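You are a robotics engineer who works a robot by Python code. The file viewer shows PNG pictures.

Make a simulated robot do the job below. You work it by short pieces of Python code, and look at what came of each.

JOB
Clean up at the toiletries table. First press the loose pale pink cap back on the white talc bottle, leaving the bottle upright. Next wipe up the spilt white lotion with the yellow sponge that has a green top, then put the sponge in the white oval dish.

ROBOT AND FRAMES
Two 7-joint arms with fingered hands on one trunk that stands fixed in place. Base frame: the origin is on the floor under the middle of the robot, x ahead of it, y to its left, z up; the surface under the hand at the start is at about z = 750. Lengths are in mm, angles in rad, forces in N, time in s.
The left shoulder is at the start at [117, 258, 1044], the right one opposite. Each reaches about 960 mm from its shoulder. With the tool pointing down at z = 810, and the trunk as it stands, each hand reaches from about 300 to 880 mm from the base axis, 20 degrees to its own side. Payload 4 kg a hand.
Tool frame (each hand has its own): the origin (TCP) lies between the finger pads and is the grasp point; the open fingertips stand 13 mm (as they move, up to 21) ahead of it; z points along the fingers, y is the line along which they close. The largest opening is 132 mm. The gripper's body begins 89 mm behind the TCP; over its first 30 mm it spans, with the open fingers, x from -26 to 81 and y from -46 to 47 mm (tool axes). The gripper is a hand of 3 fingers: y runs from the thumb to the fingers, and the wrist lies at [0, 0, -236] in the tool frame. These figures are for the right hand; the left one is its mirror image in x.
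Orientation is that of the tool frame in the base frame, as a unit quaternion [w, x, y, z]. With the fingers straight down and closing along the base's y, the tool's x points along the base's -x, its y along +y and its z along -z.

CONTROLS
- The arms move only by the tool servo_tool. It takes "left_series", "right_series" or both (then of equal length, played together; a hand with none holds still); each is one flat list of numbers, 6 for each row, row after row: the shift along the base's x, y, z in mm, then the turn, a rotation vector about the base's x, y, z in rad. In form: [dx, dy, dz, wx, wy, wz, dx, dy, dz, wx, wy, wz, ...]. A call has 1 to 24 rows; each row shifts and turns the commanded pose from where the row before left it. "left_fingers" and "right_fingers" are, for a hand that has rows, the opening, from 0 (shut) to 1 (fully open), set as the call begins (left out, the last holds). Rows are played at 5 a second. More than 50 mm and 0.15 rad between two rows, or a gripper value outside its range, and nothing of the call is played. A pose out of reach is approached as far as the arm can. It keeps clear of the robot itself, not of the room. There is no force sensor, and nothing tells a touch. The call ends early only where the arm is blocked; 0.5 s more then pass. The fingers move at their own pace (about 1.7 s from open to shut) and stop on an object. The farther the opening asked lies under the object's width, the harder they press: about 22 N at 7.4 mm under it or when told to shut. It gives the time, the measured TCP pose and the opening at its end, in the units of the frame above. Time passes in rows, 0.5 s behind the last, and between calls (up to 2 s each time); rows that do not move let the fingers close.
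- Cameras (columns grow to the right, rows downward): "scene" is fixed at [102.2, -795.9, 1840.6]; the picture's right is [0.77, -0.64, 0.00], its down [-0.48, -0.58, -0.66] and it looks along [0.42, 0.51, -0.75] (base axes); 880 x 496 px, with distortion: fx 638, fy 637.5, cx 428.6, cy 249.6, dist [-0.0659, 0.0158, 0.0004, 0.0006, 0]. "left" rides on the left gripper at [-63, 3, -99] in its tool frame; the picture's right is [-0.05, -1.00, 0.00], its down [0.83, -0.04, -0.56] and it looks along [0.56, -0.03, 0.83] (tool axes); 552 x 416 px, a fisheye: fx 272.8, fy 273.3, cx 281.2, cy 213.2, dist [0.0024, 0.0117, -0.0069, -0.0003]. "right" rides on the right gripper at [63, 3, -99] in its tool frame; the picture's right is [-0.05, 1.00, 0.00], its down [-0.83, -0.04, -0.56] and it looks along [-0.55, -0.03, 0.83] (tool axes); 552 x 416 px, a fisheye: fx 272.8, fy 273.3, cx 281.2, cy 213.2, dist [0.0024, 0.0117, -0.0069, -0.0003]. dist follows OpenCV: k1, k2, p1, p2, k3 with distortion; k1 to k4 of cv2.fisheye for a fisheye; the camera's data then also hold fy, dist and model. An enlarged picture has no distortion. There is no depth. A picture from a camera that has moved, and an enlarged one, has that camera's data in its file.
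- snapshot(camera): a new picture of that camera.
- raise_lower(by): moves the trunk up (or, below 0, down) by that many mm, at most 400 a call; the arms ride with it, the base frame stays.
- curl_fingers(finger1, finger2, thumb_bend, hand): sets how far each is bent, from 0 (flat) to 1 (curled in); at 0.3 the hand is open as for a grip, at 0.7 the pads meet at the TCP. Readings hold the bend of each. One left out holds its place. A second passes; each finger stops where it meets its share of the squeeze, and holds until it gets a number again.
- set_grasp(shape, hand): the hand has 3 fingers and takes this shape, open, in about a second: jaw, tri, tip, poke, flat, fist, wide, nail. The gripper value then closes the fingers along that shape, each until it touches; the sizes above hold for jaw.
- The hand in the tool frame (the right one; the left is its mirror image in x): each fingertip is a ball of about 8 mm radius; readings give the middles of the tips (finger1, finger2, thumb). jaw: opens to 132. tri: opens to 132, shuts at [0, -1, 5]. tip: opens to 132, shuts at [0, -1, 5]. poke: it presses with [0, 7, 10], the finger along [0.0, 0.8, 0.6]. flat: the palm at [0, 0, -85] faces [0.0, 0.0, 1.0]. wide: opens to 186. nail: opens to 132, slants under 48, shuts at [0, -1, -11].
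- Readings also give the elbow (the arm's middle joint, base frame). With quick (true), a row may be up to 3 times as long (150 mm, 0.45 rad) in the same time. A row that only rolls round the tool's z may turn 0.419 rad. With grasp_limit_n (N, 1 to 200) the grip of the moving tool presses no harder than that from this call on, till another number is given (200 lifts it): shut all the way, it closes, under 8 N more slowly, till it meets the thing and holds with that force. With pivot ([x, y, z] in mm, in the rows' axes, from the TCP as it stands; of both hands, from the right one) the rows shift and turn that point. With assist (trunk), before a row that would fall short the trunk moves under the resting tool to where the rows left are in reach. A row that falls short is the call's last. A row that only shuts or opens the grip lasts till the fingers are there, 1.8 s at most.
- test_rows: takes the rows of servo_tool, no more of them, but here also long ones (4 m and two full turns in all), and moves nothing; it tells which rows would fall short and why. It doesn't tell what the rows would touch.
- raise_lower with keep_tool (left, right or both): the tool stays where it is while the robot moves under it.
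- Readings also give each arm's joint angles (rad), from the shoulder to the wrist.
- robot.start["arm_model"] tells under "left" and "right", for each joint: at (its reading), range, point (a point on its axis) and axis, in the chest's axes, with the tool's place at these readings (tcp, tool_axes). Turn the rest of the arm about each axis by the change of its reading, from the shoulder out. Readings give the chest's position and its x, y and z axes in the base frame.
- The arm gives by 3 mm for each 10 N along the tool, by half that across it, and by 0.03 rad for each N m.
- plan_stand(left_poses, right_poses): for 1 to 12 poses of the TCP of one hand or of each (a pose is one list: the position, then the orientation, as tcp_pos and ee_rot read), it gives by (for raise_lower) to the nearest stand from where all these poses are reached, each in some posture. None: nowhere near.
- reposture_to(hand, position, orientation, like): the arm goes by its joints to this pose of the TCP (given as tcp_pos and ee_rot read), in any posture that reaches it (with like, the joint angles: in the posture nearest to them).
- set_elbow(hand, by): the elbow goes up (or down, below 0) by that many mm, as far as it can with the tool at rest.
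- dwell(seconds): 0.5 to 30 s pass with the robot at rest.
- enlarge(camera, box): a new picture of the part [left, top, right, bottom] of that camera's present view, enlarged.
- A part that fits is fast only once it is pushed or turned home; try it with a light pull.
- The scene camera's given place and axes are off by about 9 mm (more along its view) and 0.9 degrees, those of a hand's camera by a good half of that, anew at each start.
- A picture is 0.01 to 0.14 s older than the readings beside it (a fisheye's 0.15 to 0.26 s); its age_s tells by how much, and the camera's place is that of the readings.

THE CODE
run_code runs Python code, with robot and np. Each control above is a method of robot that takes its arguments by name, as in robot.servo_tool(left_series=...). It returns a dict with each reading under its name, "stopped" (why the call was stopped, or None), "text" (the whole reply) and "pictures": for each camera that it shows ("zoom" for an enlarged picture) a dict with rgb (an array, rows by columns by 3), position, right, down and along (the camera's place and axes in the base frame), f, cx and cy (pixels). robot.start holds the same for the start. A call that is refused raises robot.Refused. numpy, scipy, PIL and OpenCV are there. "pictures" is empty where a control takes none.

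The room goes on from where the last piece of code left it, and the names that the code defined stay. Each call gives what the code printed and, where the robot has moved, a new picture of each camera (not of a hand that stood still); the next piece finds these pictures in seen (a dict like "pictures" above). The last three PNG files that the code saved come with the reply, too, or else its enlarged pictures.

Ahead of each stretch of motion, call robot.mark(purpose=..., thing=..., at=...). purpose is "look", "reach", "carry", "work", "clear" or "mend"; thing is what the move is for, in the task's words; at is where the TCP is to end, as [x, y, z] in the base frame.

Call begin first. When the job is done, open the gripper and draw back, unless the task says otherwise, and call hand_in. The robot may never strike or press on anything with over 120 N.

Request:
begin()

```text
The code runs in /workdir/runs/start0.
clock: 0.0
left_tcp_pos: [558.2, 83.1, 1050.7]
left_ee_rot: [-0.001, 0.0, 1.0, 0.0]
left_gripper_width: 131.8
left_shape: jaw
left_bend: [0.3, 0.3, 0.3]
left_fingertips: [[-11.9, 74.2, 5.1], [12.6, 75.0, 4.9], [0.0, -75.1, 3.9]]
left_joint angles: [2.138, 0.496, -1.25, 1.484, -1.388, 2.012, -0.508]
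left_elbow: [421.1, 391.5, 1125.6]
right_tcp_pos: [523.9, -320.2, 1011.1]
right_ee_rot: [-0.001, 0.0, 1.0, 0.0]
right_gripper_width: 132.0
right_shape: jaw
right_bend: [0.3, 0.3, 0.3]
right_fingertips: [[12.1, 74.2, 5.2], [-11.5, 75.1, 4.9], [-0.4, -75.8, 4.7]]
right_joint angles: [2.1, 1.147, -1.276, 1.77, -1.386, 2.012, 2.246]
right_elbow: [281.9, -553.1, 1083.2]
trunk travel left (down, up): [-100.0, 362.0]
chest position: [86.1, -0.4, 1055.2]
chest axes: [[0.9434, 0.0001, -0.3317], [0.0002, 1.0, 0.001], [0.3317, -0.001, 0.9434]]
at 0 s; pictures: scene, right, left
```

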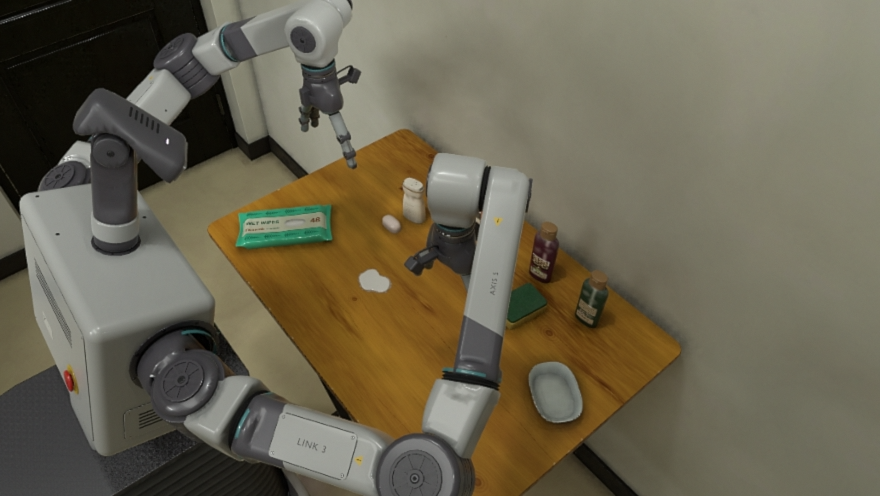

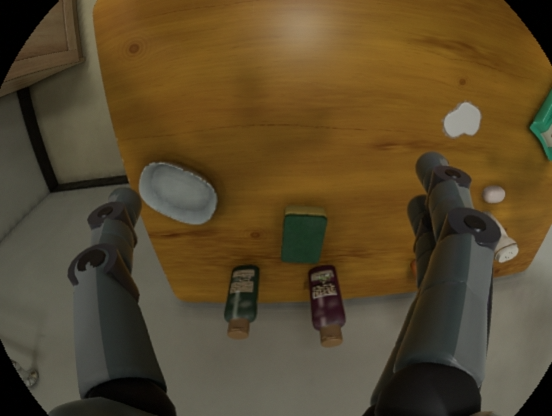

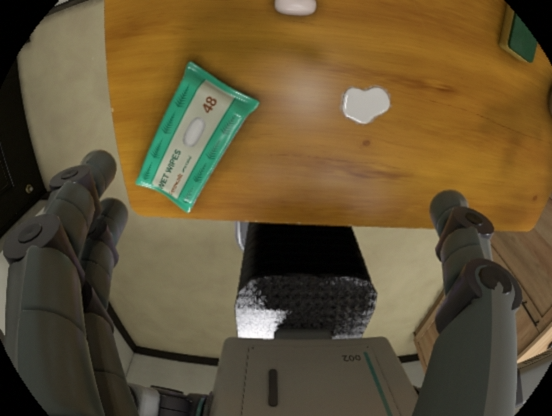

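```python
import numpy as np, cv2
from PIL import Image
print(robot.start.keys())
for k,v in robot.start['pictures'].items():
    print(k,{a:(b if a!='rgb' else b.shape) for a,b in v.items()})
print(robot.start['arm_model'])
z1=robot.enlarge(camera='scene',box=[360,160,460,250])
z2=robot.enlarge(camera='scene',box=[330,230,430,320])
z3=robot.enlarge(camera='scene',box=[480,260,640,440])
print(z1['text'])
print({a:(b if a!='rgb' else b.shape) for a,b in z1['pictures']['zoom'].items()})
```

```text
dict_keys(['stopped', 'text', 'clock', 'left_tcp_pos', 'left_ee_rot', 'left_gripper_width', 'left_shape', 'left_bend', 'left_fingertips', 'left_joint angles', 'left_elbow', 'right_tcp_pos', 'right_ee_rot', 'right_gripper_width', 'right_shape', 'right_bend', 'right_fingertips', 'right_joint angles', 'right_elbow', 'trunk travel left (down, up)', 'chest position', 'chest axes', 'pictures', 'arm_model'])
scene {'position': array([ 102.2, -795.9, 1840.6]), 'right': array([ 0.7679, -0.6406,  0.    ]), 'down': array([-0.4813, -0.5769, -0.6599]), 'along': array([ 0.4227,  0.5067, -0.7514]), 'f': 638.0, 'cx': 428.6, 'cy': 249.6, 'fy': 637.5, 'dist': array([-0.0659,  0.0158,  0.0004,  0.0006,  0.    ]), 'model': 'radial', 'age_s': 0.038, 'rgb': (496, 880, 3)}
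right {'position': array([ 463.5, -318.1, 1110.4]), 'right': array([5.280e-02, 9.986e-01, 6.000e-04]), 'down': array([ 0.831 , -0.0443,  0.5546]), 'along': array([ 0.5539, -0.0287, -0.8321]), 'f': 272.8, 'cx': 281.2, 'cy': 213.2, 'fy': 273.3, 'dist': array([ 0.0024,  0.0117, -0.0069, -0.0003]), 'model': 'fisheye', 'age_s': 0.174, 'rgb': (416, 552, 3)}
left {'position': array([ 622.1,   86.6, 1149.3]), 'right': array([ 0.051 , -0.9987, -0.0015]), 'down': array([-0.8304, -0.0433,  0.5555]), 'along': array([-0.5548, -0.0272, -0.8316]), 'f': 272.8, 'cx': 281.2, 'cy': 213.2, 'fy': 273.3, 'dist': array([ 0.0024,  0.0117, -0.0069, -0.0003]), 'model': 'fisheye', 'age_s': 0.174, 'rgb': (416, 552, 3)}
{'left': {'at': [2.13873, 0.49498, -1.24878, 1.48283, -1.38823, 2.01236, -0.50859], 'range': [[-1.15192, 2.96706], [-0.40143, 2.56563], [-2.56563, 2.56563], [0.03491, 2.51327], [-2.86234, 2.86234], [-2.00713, 2.00713], [-3.00197, 3.00197]], 'point': [[33.9, 185.7, -0.7], [33.9, 259.2, -0.8], [109.2, 307.7, 47.9], [291.5, 394.3, 177.4], [346.3, 317.5, 256.7], [361.2, 85.9, 377.1], [379.7, 85.8, 325.3]], 'axis': [[-0.0003, -1.0, 0.001], [-0.5428, 0.001, 0.8399], [-0.7392, -0.4752, -0.4772], [0.641, -0.2794, -0.7149], [-0.2705, 0.7894, -0.5511], [0.8227, 0.4868, 0.2935], [-0.3365, 0.0008, 0.9417]], 'slides': [False, False, False, False, False, False, False], 'tcp': [440.8, 85.7, 154.5], 'tool_axes': [[-0.9417, 0.0002, -0.3365], [0.0005, 1.0, -0.0007], [0.3365, -0.0008, -0.9417]]}, 'right': {'at': [2.09946, 1.14686, -1.27601, 1.76959, -1.38649, 2.01271, 2.24694], 'range': [[-1.15192, 2.96706], [-0.40143, 2.56563], [-2.56563, 2.56563], [0.03491, 2.51327], [-2.86234, 2.86234], [-2.00713, 2.00713], [-3.00197, 3.00197]], 'point': [[33.7, -183.6, -0.3], [33.7, -257.1, -0.3], [69.7, -350.0, 21.2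], [172.8, -554.2, 93.1], [249.6, -512.5, 180.0], [343.1, -318.3, 328.0], [361.6, -318.3, 276.2]], 'axis': [[-0.0003, -1.0, 0.001], [0.5094, -0.001, -0.8605], [0.3536, -0.9114, 0.2104], [-0.7154, -0.1186, 0.6886], [0.5209, 0.5663, 0.6387], [-0.5889, 0.7801, -0.2113], [0.3358, -0.0016, -0.9419]], 'slides': [False, False, False, False, False, False, False], 'tcp': [422.5, -318.6, 105.3], 'tool_axes': [[-0.9419, 0.0, -0.3358], [0.0006, 1.0, -0.0015], [0.3358, -0.0016, -0.9419]]}}
5.51 times; it has an f, cx and cy of its own
{'position': array([ 102.2, -795.9, 1840.6]), 'right': array([ 0.7679, -0.6406,  0.    ]), 'down': array([-0.4813, -0.5769, -0.6599]), 'along': array([ 0.4227,  0.5067, -0.7514]), 'f': 3514.3, 'cx': 542.6, 'cy': 494.9, 'age_s': 0.038, 'rgb': (497, 880, 3)}
at 0 s; pictures: 002_zoom.png, 003_zoom.png, 004_zoom.png
```

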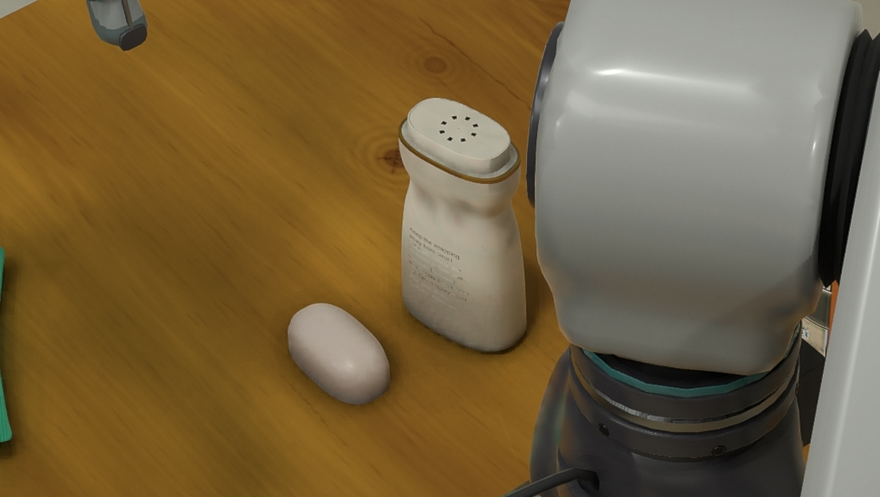

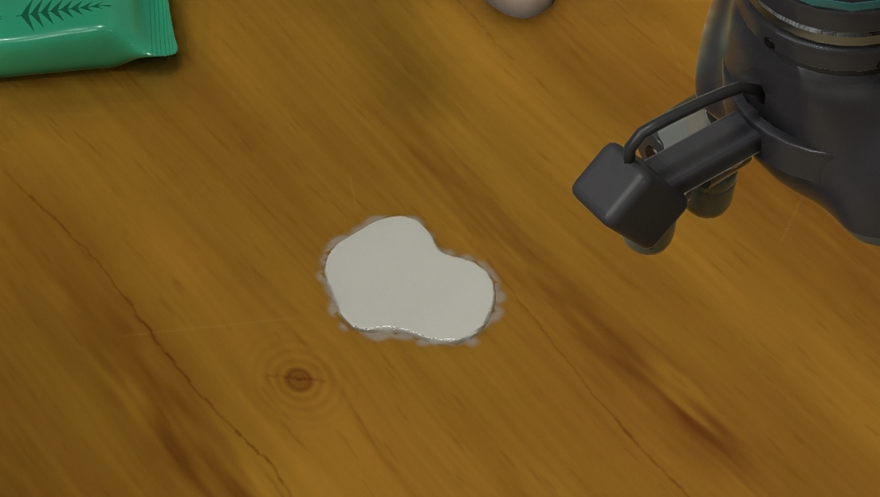

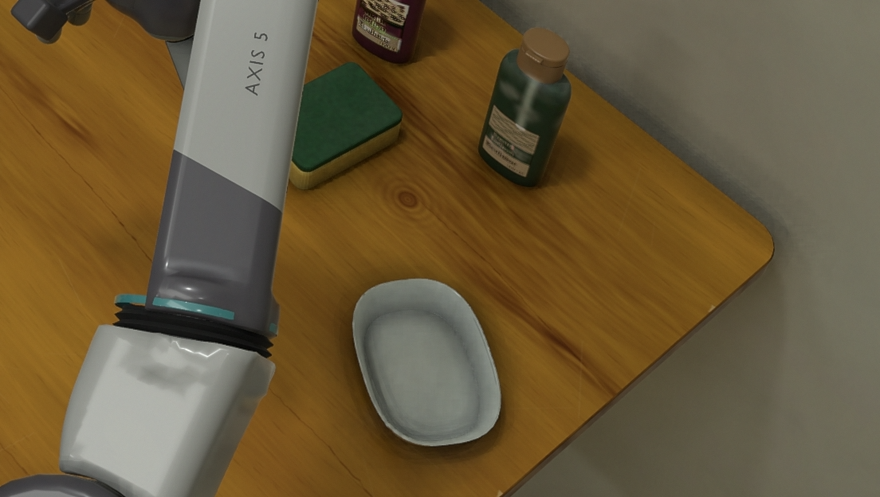

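```python
from scipy.spatial.transform import Rotation as Rot
def ray(p,u,v):
    m=p.get('model')
    K=np.array([[p['f'],0,p['cx']],[0,p.get('fy',p['f']),p['cy']],[0,0,1.]])
    pt=np.array([[[u,v]]],float)
    if m=='fisheye':
        x=(u-p['cx'])/p['f']; y=(v-p['cy'])/p['fy']; td=np.hypot(x,y); th=td; k=p['dist']
        for i in range(20): th=td/(1+k[0]*th**2+k[1]*th**4+k[2]*th**6+k[3]*th**8)
        s=np.sin(th)/max(td,1e-9); c=np.array([x*s,y*s,np.cos(th)])
    elif m=='radial':
        n=cv2.undistortPoints(pt,K,np.array(p['dist']))[0,0]; c=np.array([n[0],n[1],1])
    else: c=np.array([(u-p['cx'])/p['f'],(v-p['cy'])/p['f'],1])
    d=c[0]*np.array(p['right'])+c[1]*np.array(p['down'])+c[2]*np.array(p['along'])
    return np.array(p['position'],float),d/np.linalg.norm(d)
def onz(p,u,v,z=750):
    o,d=ray(p,u,v); return o+d*(z-o[2])/d[2]
def proj(p,P):
    q=np.array(P,float)-p['position']; c=np.array([q@p['right'],q@p['down'],q@p['along']])
    m=p.get('model')
    if m=='fisheye':
        r=np.hypot(c[0],c[1]); th=np.arctan2(r,c[2]); k=p['dist']
        td=th*(1+k[0]*th**2+k[1]*th**4+k[2]*th**6+k[3]*th**8)
        return np.array([p['cx']+p['f']*td*c[0]/r,p['cy']+p['fy']*td*c[1]/r])
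    x,y=c[0]/c[2],c[1]/c[2]
    if m=='radial':
        k1,k2,p1,p2,k3=p['dist']; r2=x*x+y*y; s=1+k1*r2+k2*r2*r2
        x,y=x*s+2*p1*x*y+p2*(r2+2*x*x), y*s+p1*(r2+2*y*y)+2*p2*x*y
    return np.array([p['cx']+p['f']*x,p['cy']+p.get('fy',p['f'])*y])
def tri(*obs):
    A=np.zeros((3,3));b=np.zeros(3);rs=[]
    for p,u,v in obs:
        o,d=ray(p,u,v); M=np.eye(3)-np.outer(d,d); A+=M; b+=M@o; rs.append((o,M))
    X=np.linalg.solve(A,b)
    return X.round(1),[round(float(np.linalg.norm(M@(X-o))),1) for o,M in rs]
S0=robot.start['pictures']
Zs1=z1['pictures']['zoom'];Zs2=z2['pictures']['zoom'];Zs3=z3['pictures']['zoom']
Zr1=robot.enlarge(camera='right',box=[440,170,552,280])['pictures']['zoom']
Zl1=robot.enlarge(camera='left',box=[250,0,410,160])['pictures']['zoom']
Zr2=robot.enlarge(camera='right',box=[120,140,380,360])['pictures']['zoom']
for Z in (Zr1,Zl1,Zr2): print({a:(b if a!='rgb' else b.shape) for a,b in Z.items()})
```

```text
{'position': array([ 463.5, -318.1, 1110.4]), 'right': array([5.280e-02, 9.986e-01, 6.000e-04]), 'down': array([ 0.831 , -0.0443,  0.5546]), 'along': array([ 0.5539, -0.0287, -0.8321]), 'f': 608.5, 'cx': -400.0, 'cy': 232.8, 'age_s': 0.174, 'rgb': (552, 552, 3)}
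{'position': array([ 622.1,   86.6, 1149.3]), 'right': array([ 0.051 , -0.9987, -0.0015]), 'down': array([-0.8304, -0.0433,  0.5555]), 'along': array([-0.5548, -0.0272, -0.8316]), 'f': 616.9, 'cx': 116.6, 'cy': 673.9, 'age_s': 0.174, 'rgb': (552, 552, 3)}
{'position': array([ 463.5, -318.1, 1110.4]), 'right': array([5.280e-02, 9.986e-01, 6.000e-04]), 'down': array([ 0.831 , -0.0443,  0.5546]), 'along': array([ 0.5539, -0.0287, -0.8321]), 'f': 469.3, 'cx': 353.8, 'cy': 188.1, 'age_s': 0.174, 'rgb': (552, 552, 3)}
at 0 s; pictures: 005_zoom.png, 006_zoom.png, 007_zoom.png
```

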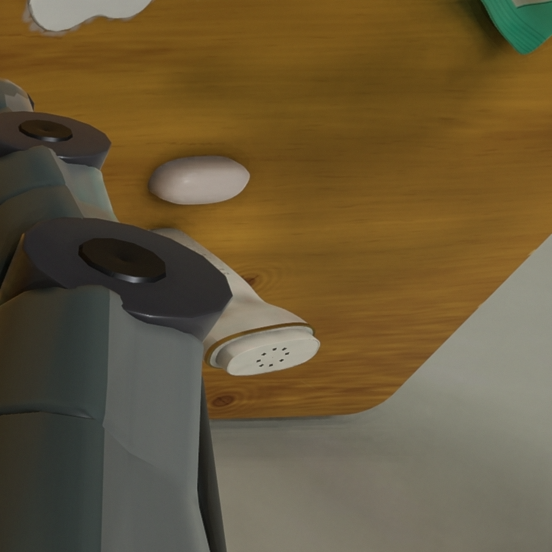

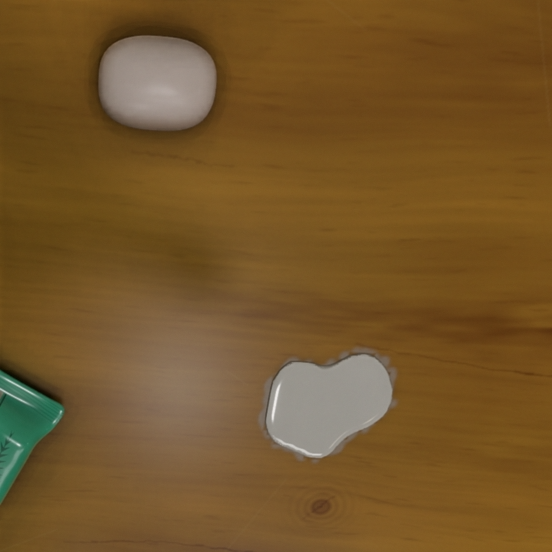

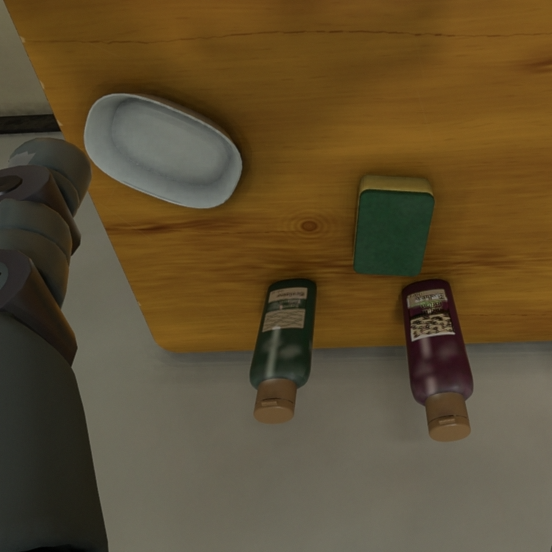

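```python
print('knot1', tri((Zs2,298,379),(Zl1,320,507)), tri((Zs2,298,379),(S0['right'],461.5,81.5)), tri((Zl1,320,507),(S0['right'],461.5,81.5)))
print(onz(Zs2,298,379),onz(Zl1,320,507),onz(S0['right'],461.5,81.5))
print('knot2', tri((Zs3,407,199),(Zr2,309,226)), onz(Zs3,407,199),onz(Zr2,309,226))
print('knot3', tri((Zs1,434,64),(Zr1,225,400)), onz(Zs1,434,64),onz(Zr1,225,400))
print('top', tri((Zs1,459,129),(Zr1,272,357)))
print('cap', tri((Zs1,339,354),(Zr1,199,180),(Zl1,157,83)))
print('cap L', [onz(Zl1,u,v,758).round(1) for u,v in [(99,83),(216,83),(157,36),(157,130)]])
print('spill L', [onz(Zl1,u,v,750).round(1) for u,v in [(264,410),(396,390),(360,350),(310,459),(290,360)]])
print('sponge', tri((Zs3,353,62),(Zr2,421,277)), tri((Zs3,404,116),(Zr2,353,273)), tri((Zs3,305,173),(Zr2,358,190)))
```

```text
knot1 (array([499.9, -58.8, 746.3]), [7.5, 7.5]) (array([ 483.7, -102.4,  808.8]), [2.3, 2.3]) (array([490.8, -54.5, 745.2]), [2.5, 2.5])
[504.53323581 -65.77297287 750.        ] [494.74654298 -53.53534177 750.        ] [488.1408306  -56.86744036 750.        ]
knot2 (array([ 775.9, -381.4,  716.4]), [3.4, 3.4]) [ 759.51159456 -392.15825698  750.        ] [ 745.44622355 -376.50840778  750.        ]
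knot3 (array([795.3,  89.7, 836.1]), [11.3, 11.3]) [847.14643256 175.54371205 750.        ] [907.41996302 204.54317158 750.        ]
top (array([742.4,  42.4, 863.9]), [11.5, 11.5])
cap (array([693.6,  69.8, 746.3]), [13.0, 12.4, 1.8])
cap L [array([690.7,  98.9, 758. ]), array([693.5,  44.5, 758. ]), array([707.6,  73.3, 758. ]), array([675.6,  70.5, 758. ])]
spill L [array([552.1,  -5.7, 750. ]), array([567.2, -82.1, 750. ]), array([587., -55., 750.]), array([524.9, -40. , 750. ]), array([579.9, -15.8, 750. ])]
sponge (array([ 837.2, -263.9,  730.3]), [1.8, 1.8]) (array([ 815.9, -336.7,  745.8]), [1.2, 1.2]) (array([ 715.4, -326. ,  744.1]), [4.8, 4.8])
at 0 s; pictures: none, as the robot has not moved
```

```python
def Rq(q): return Rot.from_quat([q[1],q[2],q[3],q[0]]).as_matrix()
def tips(r,h):
    R=Rq(r[h+'_ee_rot']); return np.array(r[h+'_tcp_pos'])+np.array(r[h+'_fingertips'])@R.T
st=robot.start
for h in ('left','right'):
    for t in tips(st,h): print(h,t.round(1),proj(S0['scene'],t).round(1),proj(S0[h],t).round(1))
Zs4=robot.enlarge(camera='scene',box=[290,100,370,180])['pictures']['zoom']
def show(p,name,pts=(),scale=1,cross=4):
    im=np.ascontiguousarray(p['rgb']).copy()
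    if scale!=1: im=cv2.resize(im,None,fx=scale,fy=scale,interpolation=cv2.INTER_CUBIC)
    for P in pts:
        u,v=(proj(p,P)+0.5)*scale-0.5
        cv2.drawMarker(im,(int(round(u)),int(round(v))),(255,0,0),cv2.MARKER_CROSS,cross*2,1)
    Image.fromarray(im).save(name)
show(Zs4,'a.png',tips(st,'left'))
show(Zs2,'b.png',tips(st,'right'))
show(S0['left'],'c.png',tips(st,'left'),2)
```

```text
left [ 570.1  157.3 1045.6] [303.9 125.4] [125.4 175.8]
left [ 545.6  158.1 1045.8] [293.2 130. ] [134.8 219. ]
left [ 558.2    8.  1046.8] [341.  164.9] [431.6 212.3]
right [ 511.8 -246.  1005.9] [406.3 271.1] [440.7 168.1]
right [ 535.4 -245.1 1006.2] [416.8 263.9] [432.  210.6]
right [ 524.3 -396.  1006.4] [471.6 323.3] [131.7 205.8]
at 0 s; pictures: a.png, b.png, c.png
```

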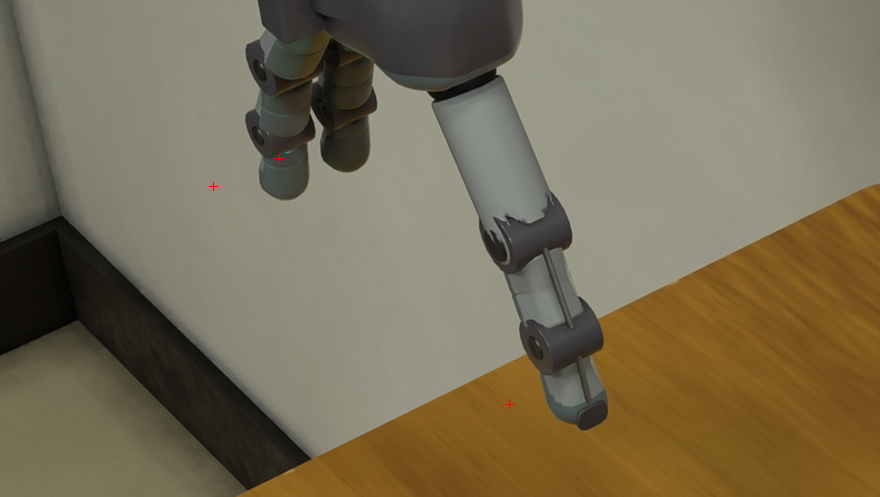

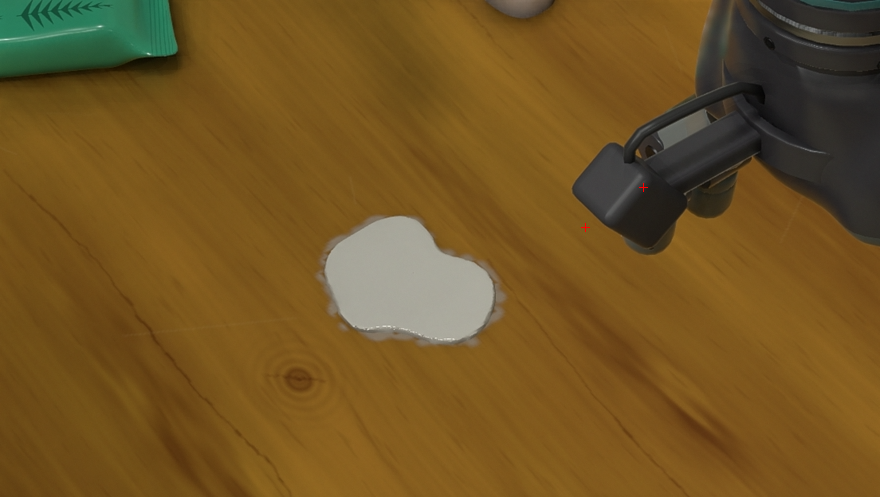

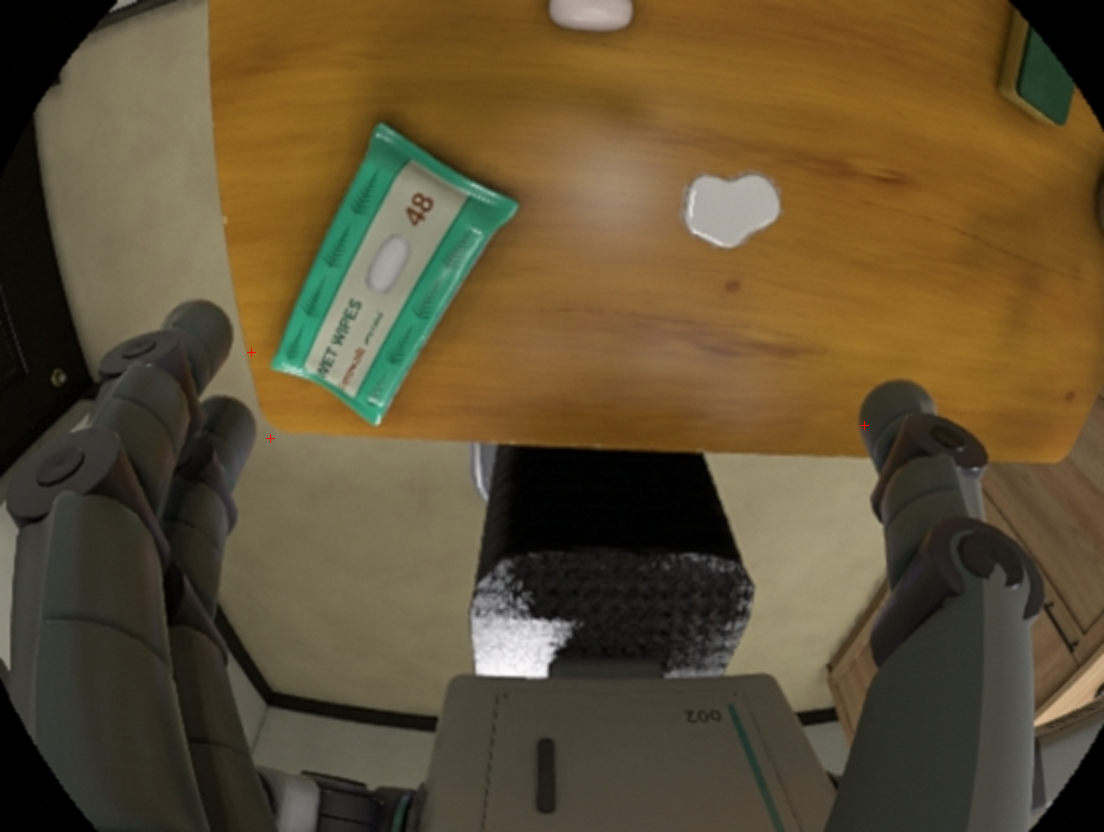

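```python
def Z(cam,box): return robot.enlarge(camera=cam,box=box)['pictures']['zoom']
Fl1=Z('left',[55,135,165,245]);Fl2=Z('left',[400,160,500,260])
Fr1=Z('right',[380,135,480,235]);Fr2=Z('right',[75,155,175,255])
def grid(ims,name,cols=2):
    ims=[i['rgb'] if isinstance(i,dict) else i for i in ims]
    h=max(i.shape[0] for i in ims);w=max(i.shape[1] for i in ims)
    rows=(len(ims)+cols-1)//cols
    G=np.zeros((rows*h,cols*w,3),np.uint8)
    for k,i in enumerate(ims): G[(k//cols)*h:(k//cols)*h+i.shape[0],(k%cols)*w:(k%cols)*w+i.shape[1]]=i
    Image.fromarray(G).save(name)
grid([Fl1,Fl2,Fr1,Fr2],'a.png')
for F in (Fl1,Fl2,Fr1,Fr2): print(F['f'],F['cx'],F['cy'],F['rgb'].shape)
```

```text
821.6 925.3 372.6 (552, 552, 3)
952.1 -442.9 290.7 (552, 552, 3)
1020.6 -387.6 410.6 (552, 552, 3)
1010.8 966.2 315.1 (552, 552, 3)
at 0 s; pictures: a.png
```

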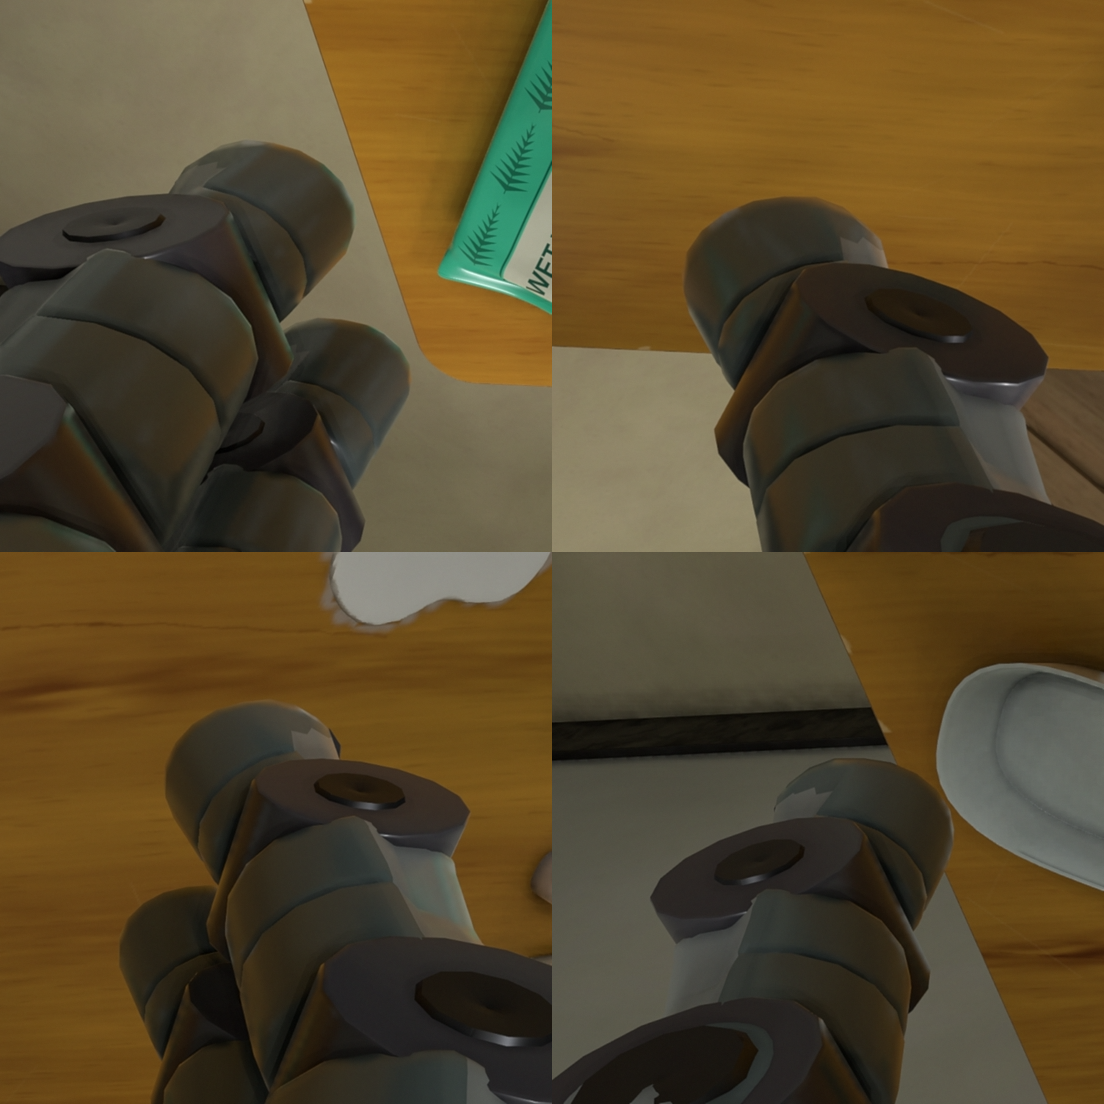

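```python
from scipy.optimize import least_squares
CAL={'scene':np.zeros(6),'left':np.zeros(6),'right':np.zeros(6)}
def cor(p,cam,c=None):
    c=CAL[cam] if c is None else c
    R=np.array([p['right'],p['down'],p['along']]).T
    U,_,Vt=np.linalg.svd(R); R=U@Vt
    R2=R@Rot.from_rotvec(c[3:]).as_matrix()
    q=dict(p); q['position']=np.array(p['position'])+R@c[:3]; q['right'],q['down'],q['along']=R2.T
    return q
def rays(p,uv):
    uv=np.atleast_2d(np.array(uv,float)); m=p.get('model')
    x=(uv[:,0]-p['cx'])/p['f']; y=(uv[:,1]-p['cy'])/p.get('fy',p['f'])
    if m=='fisheye':
        td=np.hypot(x,y); th=td.copy(); k=p['dist']
        for i in range(12): th=td/(1+k[0]*th**2+k[1]*th**4+k[2]*th**6+k[3]*th**8)
        s=np.sin(th)/np.maximum(td,1e-9); c=np.c_[x*s,y*s,np.cos(th)]
    elif m=='radial':
        K=np.array([[p['f'],0,p['cx']],[0,p['fy'],p['cy']],[0,0,1.]])
        n=cv2.undistortPoints(uv[:,None,:],K,np.array(p['dist']))[:,0]; c=np.c_[n,np.ones(len(n))]
    else: c=np.c_[x,y,np.ones(len(x))]
    d=c@np.array([p['right'],p['down'],p['along']])
    return d/np.linalg.norm(d,axis=1)[:,None]
def projs(p,P):
    P=np.array(P,float); sh=P.shape[:-1]; q=P.reshape(-1,3)-p['position']
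    c=q@np.array([p['right'],p['down'],p['along']]).T; m=p.get('model')
    if m=='fisheye':
        r=np.hypot(c[:,0],c[:,1])+1e-9; th=np.arctan2(r,c[:,2]); k=p['dist']
        td=th*(1+k[0]*th**2+k[1]*th**4+k[2]*th**6+k[3]*th**8); x=td*c[:,0]/r; y=td*c[:,1]/r
    else:
        zz=np.where(c[:,2]>1e-3,c[:,2],1e-3); x=c[:,0]/zz;y=c[:,1]/zz
        if m=='radial':
            k1,k2,p1,p2,k3=p['dist']; r2=x*x+y*y; s=1+k1*r2+k2*r2*r2
            x,y=x*s+2*p1*x*y+p2*(r2+2*x*x), y*s+p1*(r2+2*y*y)+2*p2*x*y
    return np.c_[p['cx']+p['f']*x,p['cy']+p.get('fy',p['f'])*y].reshape(*sh,2)
def onzs(p,uv,z):
    d=rays(p,uv); o=p['position']; return o+d*((z-o[2])/d[:,2])[:,None]
TL=tips(st,'left');TR=tips(st,'right')
SIL=[('left',Fl1,TL[0],[(172,188),(190,165),(215,150),(245,142),(280,145),(320,163),(345,190),(354,220),(347,245)]),
('left',Fl1,TL[1],[(285,332),(300,322),(330,319),(370,326),(398,345),(410,372),(405,398)]),
('left',Fl2,TL[2],[(140,305),(133,277),(142,240),(170,213),(215,198),(250,198),(290,212),(320,238),(334,262)]),
('right',Fr1,TR[0],[(172,255),(165,220),(175,190),(205,163),(245,151),(285,153),(318,168),(338,192)]),
('right',Fr1,TR[1],[(125,425),(120,398),(130,365),(158,343),(195,334)]),
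('right',Fr2,TR[2],[(222,258),(230,235),(255,215),(295,207),(340,211),(378,233),(398,262),(400,290)])]
KP=[('scene',Zs4,TL[1],(284,176)),('scene',Zs4,TL[0],(345,148)),('scene',Zs4,TL[2],(574,403)),('scene',Zs2,TR[0],(648,231)),('scene',Zs2,TR[1],(711,195))]
# pairs on table: (camA,picA,uvA,camB,picB,uvB,sigma)
PAIRS=[('scene',Zs2,[(298,379)],'left',Zl1,[(320,507)],0.5),('left',Zl1,[(320,507)],'right',S0['right'],[(461.5,81.5)],1.5),
('scene',Zs3,[(407,199)],'right',Zr2,[(309,226)],0.7),('scene',Zs1,[(434,64)],'right',Zr1,[(225,400)],1.0)]
ZT=750.
def resid(x):
    C={'scene':x[0:6],'left':x[6:12],'right':x[12:18]}; zt=x[18]; r=x[19]; out=[]
    for cam,p,T,uv in SIL:
        q=cor(p,cam,C[cam]); d=rays(q,uv); v=T-q['position']
        out+=list((np.linalg.norm(np.cross(d,v),axis=1)-r)/1.2)
    for cam,p,T,uv in KP:
        q=cor(p,cam,C[cam]); dist=np.linalg.norm(T-q['position'])
        out+=list((projs(q,T)-uv)*dist/q['f']/1.0)
    for ca,pa,ua,cb,pb,ub,s in PAIRS:
        out+=list(((onzs(cor(pa,ca,C[ca]),ua,zt)-onzs(cor(pb,cb,C[cb]),ub,zt))[:,:2]/s).ravel())
    out+=list(x[0:6]/[7,7,15,.012,.012,.012])+list(x[6:12]/[4,4,12,.007,.007,.007])+list(x[12:18]/[4,4,12,.007,.007,.007])+[(zt-750)/8,(r-8.3)/0.5]
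    return np.array(out)
def solve():
    global ZT,X0
    s=least_squares(resid,X0,loss='soft_l1',x_scale=np.array([1,1,1,.002,.002,.002]*3+[1,1]))
    X0=s.x; CAL['scene'],CAL['left'],CAL['right']=s.x[0:6],s.x[6:12],s.x[12:18]; ZT=s.x[18]
    sd=np.sqrt(np.diag(np.linalg.inv(s.jac.T@s.jac)))
    np.set_printoptions(suppress=True,precision=4,linewidth=150)
    for i,k in enumerate(CAL): print(k,CAL[k],'sd',sd[6*i:6*i+6])
    print('zt',ZT,sd[18],'r',s.x[19],'rms',np.sqrt(np.mean(s.fun**2)))
    return s
X0=np.r_[np.zeros(18),750,8.3]
s=solve(); print(s.fun.round(1))
def ortho(p,x0,x1,y0,y1,z,res=1.0):
    xs=np.arange(x1,x0,-res); ys=np.arange(y1,y0,-res)
    Xg,Yg=np.meshgrid(xs,ys,indexing='ij')
    uv=projs(p,np.dstack([Xg,Yg,np.full_like(Xg,z)])).astype(np.float32)
    return cv2.remap(np.ascontiguousarray(p['rgb']),uv[...,0],uv[...,1],cv2.INTER_CUBIC)
grid([ortho(cor(S0[c],c),300,1000,-700,400,ZT,1.4) for c in ('scene','left','right')],'a.png')
```

```text
scene [-9.9375 -0.5506 14.8663  0.0004 -0.01   -0.0054] sd [7.1818 5.307  6.0421 0.0047 0.0064 0.0035]
left [ 2.162   1.238  18.747   0.0005  0.0017  0.0024] sd [1.0437 0.8174 0.6562 0.0055 0.006  0.0044]
right [ 6.128   1.8544 -0.5618  0.0094 -0.0068 -0.028 ] sd [0.9565 1.1824 0.7832 0.0061 0.005  0.0075]
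zt 751.106868803347 2.564163324887701 r 8.44182469208597 rms 5.853115616523578
[ -0.2  -0.5  -0.7  -0.6  -0.6  -0.5  -0.4  -0.3  -0.3   0.2   0.6   0.4   0.5   0.5   0.2  -0.4   0.1   0.1   0.2   0.1  -0.1   0.    0.1   0.4
   0.8  -0.6  -0.2   0.1   0.2  -0.   -0.    0.1   0.1  -0.3   0.1   0.7   0.8   0.8   0.5   0.3  -0.5  -1.4  -1.4  -0.6   0.4   1.1  -1.8   0.7
   0.    0.6   1.2  -1.4   0.9   0.1  -0.4  -1.2   0.4   0.2   5.3   6.6   0.5  -0.5 -52.5   0.2  -1.4  -0.1   1.    0.   -0.8  -0.4   0.5   0.3
   1.6   0.1   0.2   0.3   1.5   0.5  -0.    1.3  -1.   -4.    0.1   0.3]
at 0 s; pictures: a.png
```

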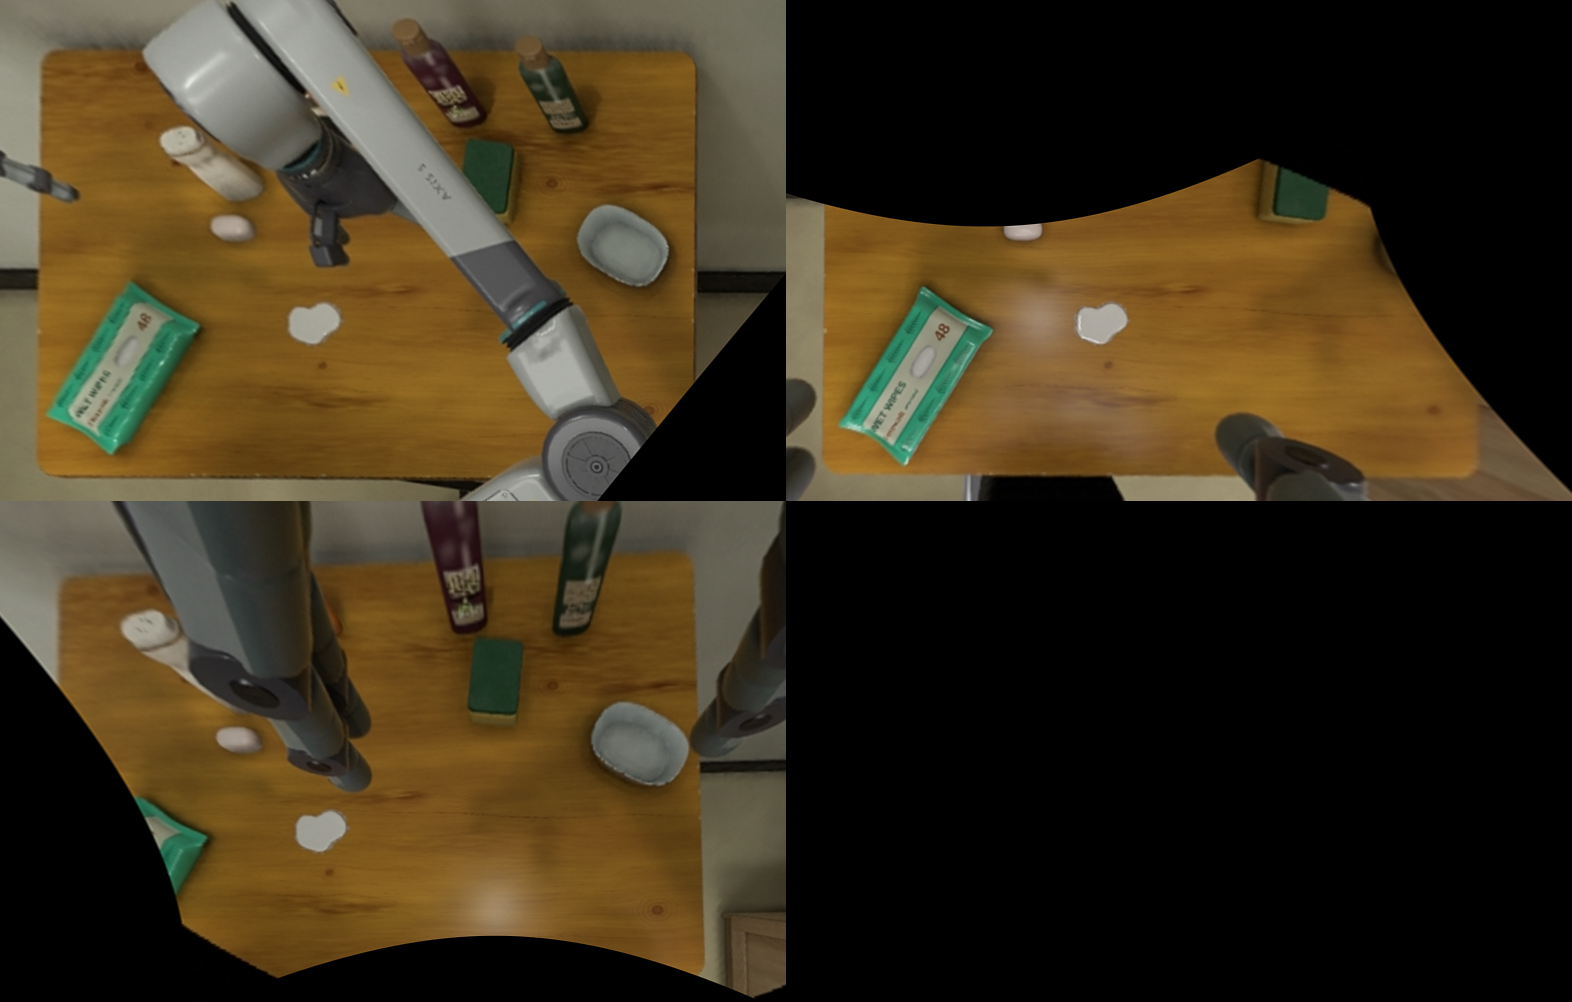

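```python
PAIRS=PAIRS[:3]
s=solve()
def zoom_at(cam,P,half,base=None):
    p=cor(base or S0[cam],cam); u,v=projs(p,P); H,W=p['rgb'].shape[:2]
    hx=half*(880/496 if cam=='scene' else 1)
    b=[max(0,u-hx),max(0,v-half),min(W,u+hx),min(H,v+half)]
    return Z(cam,[int(round(a)) for a in b])
def hp(im):
    g=np.log(im.astype(np.float32).mean(2)+5); return cv2.GaussianBlur(g,(0,0),1.2)-cv2.GaussianBlur(g,(0,0),10)
def match(ca,pa,cb,pb,P,half=30,srch=12,res=0.5,z=None):
    z=ZT if z is None else z
    qa,qb=cor(pa,ca),cor(pb,cb)
    A=ortho(qa,P[0]-half,P[0]+half,P[1]-half,P[1]+half,z,res); h2=half+srch
    B=ortho(qb,P[0]-h2,P[0]+h2,P[1]-h2,P[1]+h2,z,res)
    M=cv2.matchTemplate(hp(B),hp(A),cv2.TM_CCOEFF_NORMED); i,j=np.unravel_index(M.argmax(),M.shape)
    def sub(m):
        return 0 if len(m)<3 else 0.5*(m[0]-m[2])/(m[0]-2*m[1]+m[2])
    di=i+sub(M[max(i-1,0):i+2,j])-srch/res; dj=j+sub(M[i,max(j-1,0):j+2])-srch/res
    Pa=np.array([P[0],P[1],z]); Pb=Pa-np.array([di,dj,0])*res
    return (ca,pa,[projs(qa,Pa)],cb,pb,[projs(qb,Pb)]),M.max(),(Pb-Pa)[:2],A,B
feats={'knot1':(488,-52),'spill':(548,-40),'knot2':(743,-373),'knot4':(427,-510),'knot5':(826,192),'streak':(596,-155),'streak2':(440,-60)}
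cams={'knot1':'slr','spill':'slr','knot2':'sr','knot4':'lr','streak':'slr','streak2':'slr'}
nm={'s':'scene','l':'left','r':'right'}
ZZ={};ims=[];NEW=[]
for k,cs in cams.items():
    for c in cs: ZZ[k,c]=zoom_at(nm[c],[*feats[k],ZT],45)
    for a,b in ((0,1),(0,2),(1,2)):
        if b<len(cs):
            pr,sc,dd,A,B=match(nm[cs[a]],ZZ[k,cs[a]],nm[cs[b]],ZZ[k,cs[b]],feats[k],half=40 if k=='spill' else 28)
            print(k,cs[a],cs[b],round(float(sc),2),dd.round(1)); ims+=[A,B]; NEW.append((k,pr,sc))
grid(ims,'a.png',8)
```

```text
scene [-4.8837 -3.2055 15.3796 -0.0013 -0.0141 -0.0088] sd [5.6874 5.3012 5.3965 0.0046 0.005  0.0031]
left [ 2.3432  1.2203 18.8035  0.001   0.0004  0.002 ] sd [0.9792 0.7973 0.6552 0.0051 0.0054 0.0043]
right [ 4.2957  0.3446 -0.6022  0.0009  0.002  -0.0029] sd [1.0328 0.9    0.8289 0.0048 0.0053 0.0041]
zt 750.431389171629 2.4059485383459593 r 8.490661123968222 rms 0.5921157528709045
knot1 s l 0.79 [-0.1 -0.2]
knot1 s r 0.85 [-1.3  1.2]
knot1 l r 0.86 [-1.4  1.4]
spill s l 0.87 [-0.5 -1.9]
spill s r 0.96 [-0.9  1.6]
spill l r 0.83 [-0.5  3.5]
knot2 s r 0.98 [-0.1  0.5]
knot4 l r 0.96 [ 2.2 -3.4]
streak s l 0.98 [-0.6 -0.7]
streak s r 0.99 [-0.5  0.9]
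streak l r 0.98 [0.2 1.7]
streak2 s l 0.98 [ 0.  -0.1]
streak2 s r 0.99 [-1.5  1. ]
streak2 l r 0.96 [-1.5  1. ]
at 0 s; pictures: a.png
```

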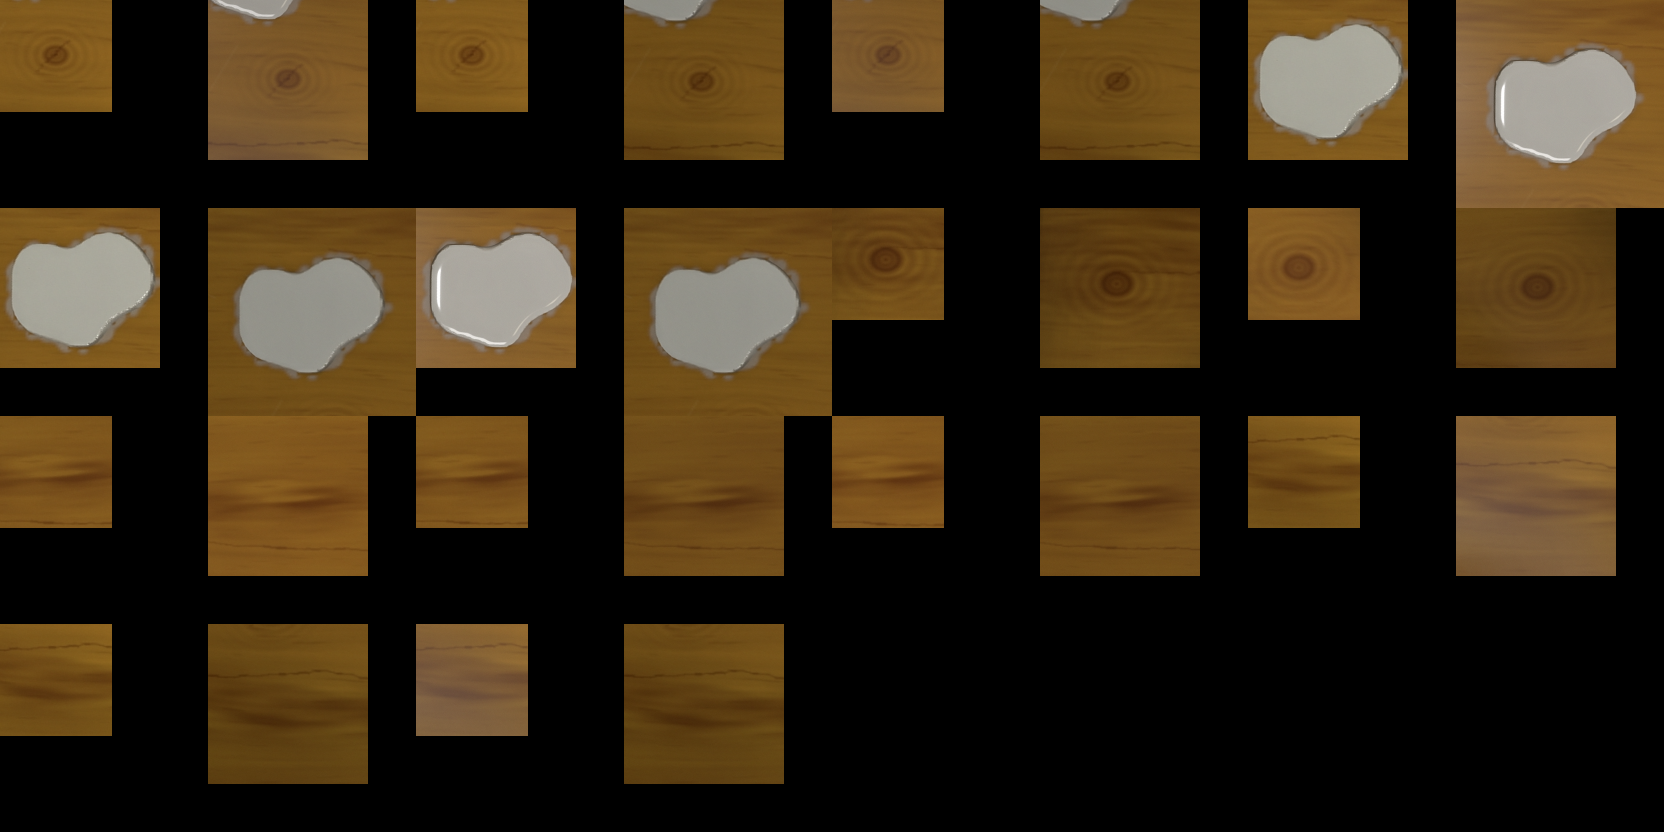

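```python
PAIRS=[(*pr,0.4) for k,pr,sc in NEW if k!='spill']
# more features around the cap
for P in [(640,60),(690,140),(640,160),(660,-10)]:
    zs={c:zoom_at(nm[c],[*P,ZT],45) for c in 'slr'}
    for a,b in ('sl','sr'):
        pr,sc,dd,A,B=match(nm[a],zs[a],nm[b],zs[b],P,half=22,srch=8)
        print(P,a,b,round(float(sc),2),dd.round(1))
        if sc>0.85: PAIRS.append((*pr,0.6))
s=solve()
Bs=Z('scene',[370,165,450,245]); Br=Z('right',[470,175,540,270]); Bl=Z('left',[260,0,330,60])
for b in (Bs,Br,Bl): print(b['f'],b['cx'],b['cy'],b['rgb'].shape)
def up(p,box,name,k=3):
    im=p['rgb'][box[1]:box[3],box[0]:box[2]]; Image.fromarray(cv2.resize(im,None,fx=k,fy=k,interpolation=cv2.INTER_CUBIC)).save(name)
Image.fromarray(Bs['rgb']).save('a.png');Image.fromarray(Br['rgb']).save('b.png');Image.fromarray(Bl['rgb']).save('c.png')
```

```text
(640, 60) s l 0.89 [1.  0.9]
(640, 60) s r 0.92 [-0.5  4.5]
(690, 140) s l 0.52 [-6.5 -7. ]
(690, 140) s r 0.93 [0.1 4.6]
(640, 160) s l 0.88 [2.1 0.8]
(640, 160) s r 0.88 [-0.2  5.9]
(660, -10) s l 0.92 [ 0.7 -0. ]
(660, -10) s r 0.06 [-8.   2.7]
scene [-4.0373  3.7717 15.2752  0.0043 -0.0144 -0.0088] sd [3.0178 2.6318 2.7119 0.0022 0.0024 0.002 ]
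left [ 1.5179  1.0635 18.6634 -0.0016  0.0061 -0.0003] sd [0.5149 0.6026 0.608  0.0023 0.0013 0.002 ]
right [ 5.4165  0.1803 -0.5918 -0.0011 -0.0032 -0.0015] sd [0.5371 0.6733 0.725  0.0023 0.0019 0.002 ]
zt 752.1654630511625 0.9383173140291514 r 8.405097987258818 rms 0.6299624767143321
3956.8 555.6 526.0 (497, 880, 3)
945.1 -780.9 226.7 (552, 552, 3)
1491.6 178.5 1487.4 (552, 552, 3)
at 0 s; pictures: a.png, b.png, c.png
```

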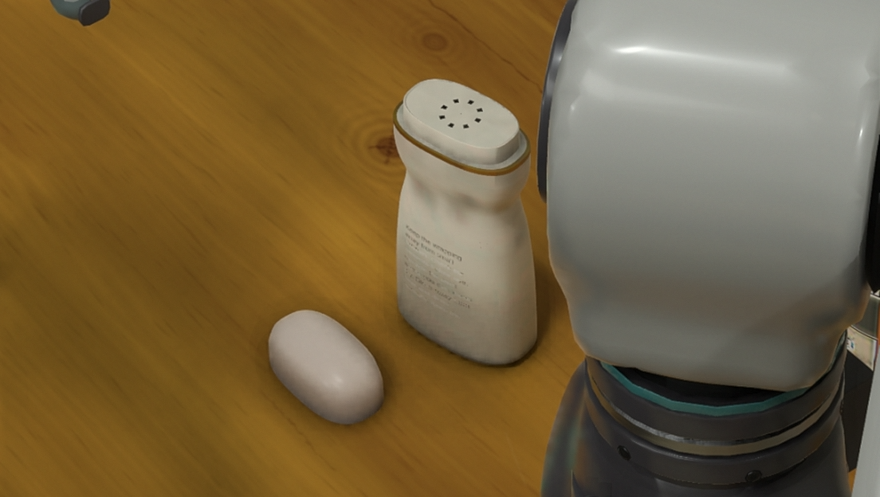

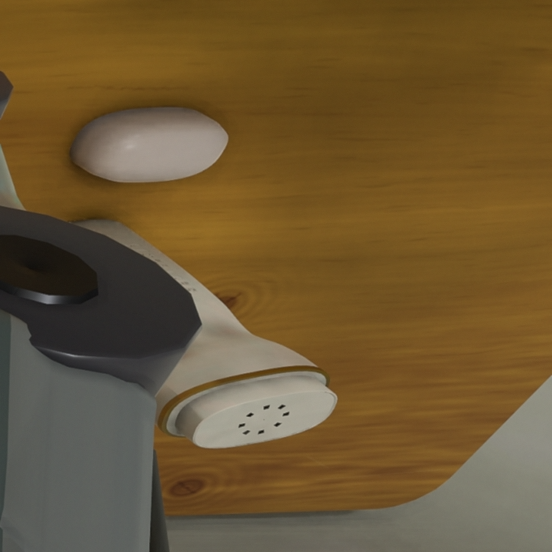

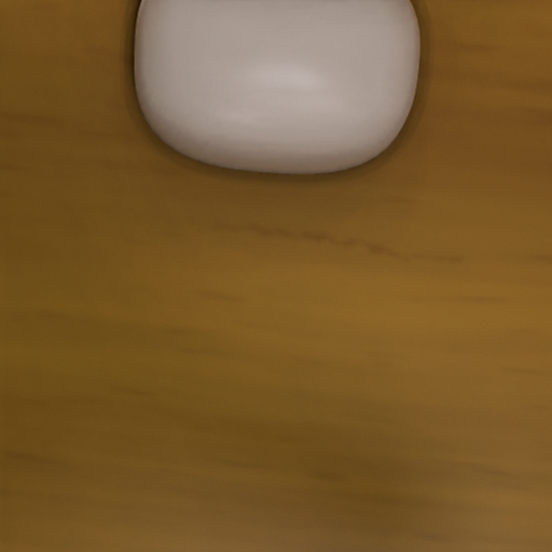

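```python
qs,qr,ql=cor(Bs,'scene'),cor(Br,'right'),cor(Zl1,'left')
T,e=tri((qs,461.5,113.5),(qr,264,419.5)); print('top',T,e)
top_s=[(403,97),(410,85),(425,80),(440,79),(460,85),(485,95),(505,106),(517,120),(519,131),(512,141),(498,148),(482,149),(462,143),(440,133),(418,120),(406,108)]
print(onzs(qs,top_s,T[2]).round(1))
print('base',onzs(qs,[(398,310),(410,326),(440,345),(470,360),(497,366),(520,360),(535,347)],ZT).round(1))
print('cap L',onzs(ql,[(99,83),(216,83),(157,36),(157,130)],ZT+3).round(1))
Bl2=Z('left',[240,0,350,110]); print(Bl2['f'])
grid([cv2.resize(Bs['rgb'][290:440,250:400],None,fx=5,fy=5,interpolation=cv2.INTER_CUBIC),cv2.resize(Bs['rgb'][60:210,385:535],None,fx=5,fy=5,interpolation=cv2.INTER_CUBIC),cv2.resize(Br['rgb'][50:237,55:242],None,fx=4,fy=4,interpolation=cv2.INTER_CUBIC),cv2.resize(Zl1['rgb'][8:158,85:235],None,fx=5,fy=5,interpolation=cv2.INTER_CUBIC)],'a.png')
```

```text
top [736.1  57.2 860.1] [0.1, 0.1]
[[725.1  77.4 860.1]
 [731.   80.9 860.1]
 [736.9  79.6 860.1]
 [741.4  76.5 860.1]
 [745.   69.4 860.1]
 [748.7  59.5 860.1]
 [750.7  50.3 860.1]
 [749.4  41.8 860.1]
 [746.4  36.8 860.1]
 [741.2  34.3 860.1]
 [735.   34.6 860.1]
 [730.3  37.8 860.1]
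 [726.7  44.8 860.1]
 [723.8  53.9 860.1]
 [721.9  64.3 860.1]
 [722.4  72.  860.1]]
base [[720.   79.8 752.2]
 [718.4  70.2 752.2]
 [721.1  55.  752.2]
 [725.   41.7 752.2]
 [730.9  32.8 752.2]
 [739.6  29.8 752.2]
 [748.2  31.5 752.2]]
cap L [[676.9  94.8 755.2]
 [679.8  42.1 755.2]
 [693.3  70.1 755.2]
 [662.3  67.2 755.2]]
897.1
at 0 s; pictures: a.png
```

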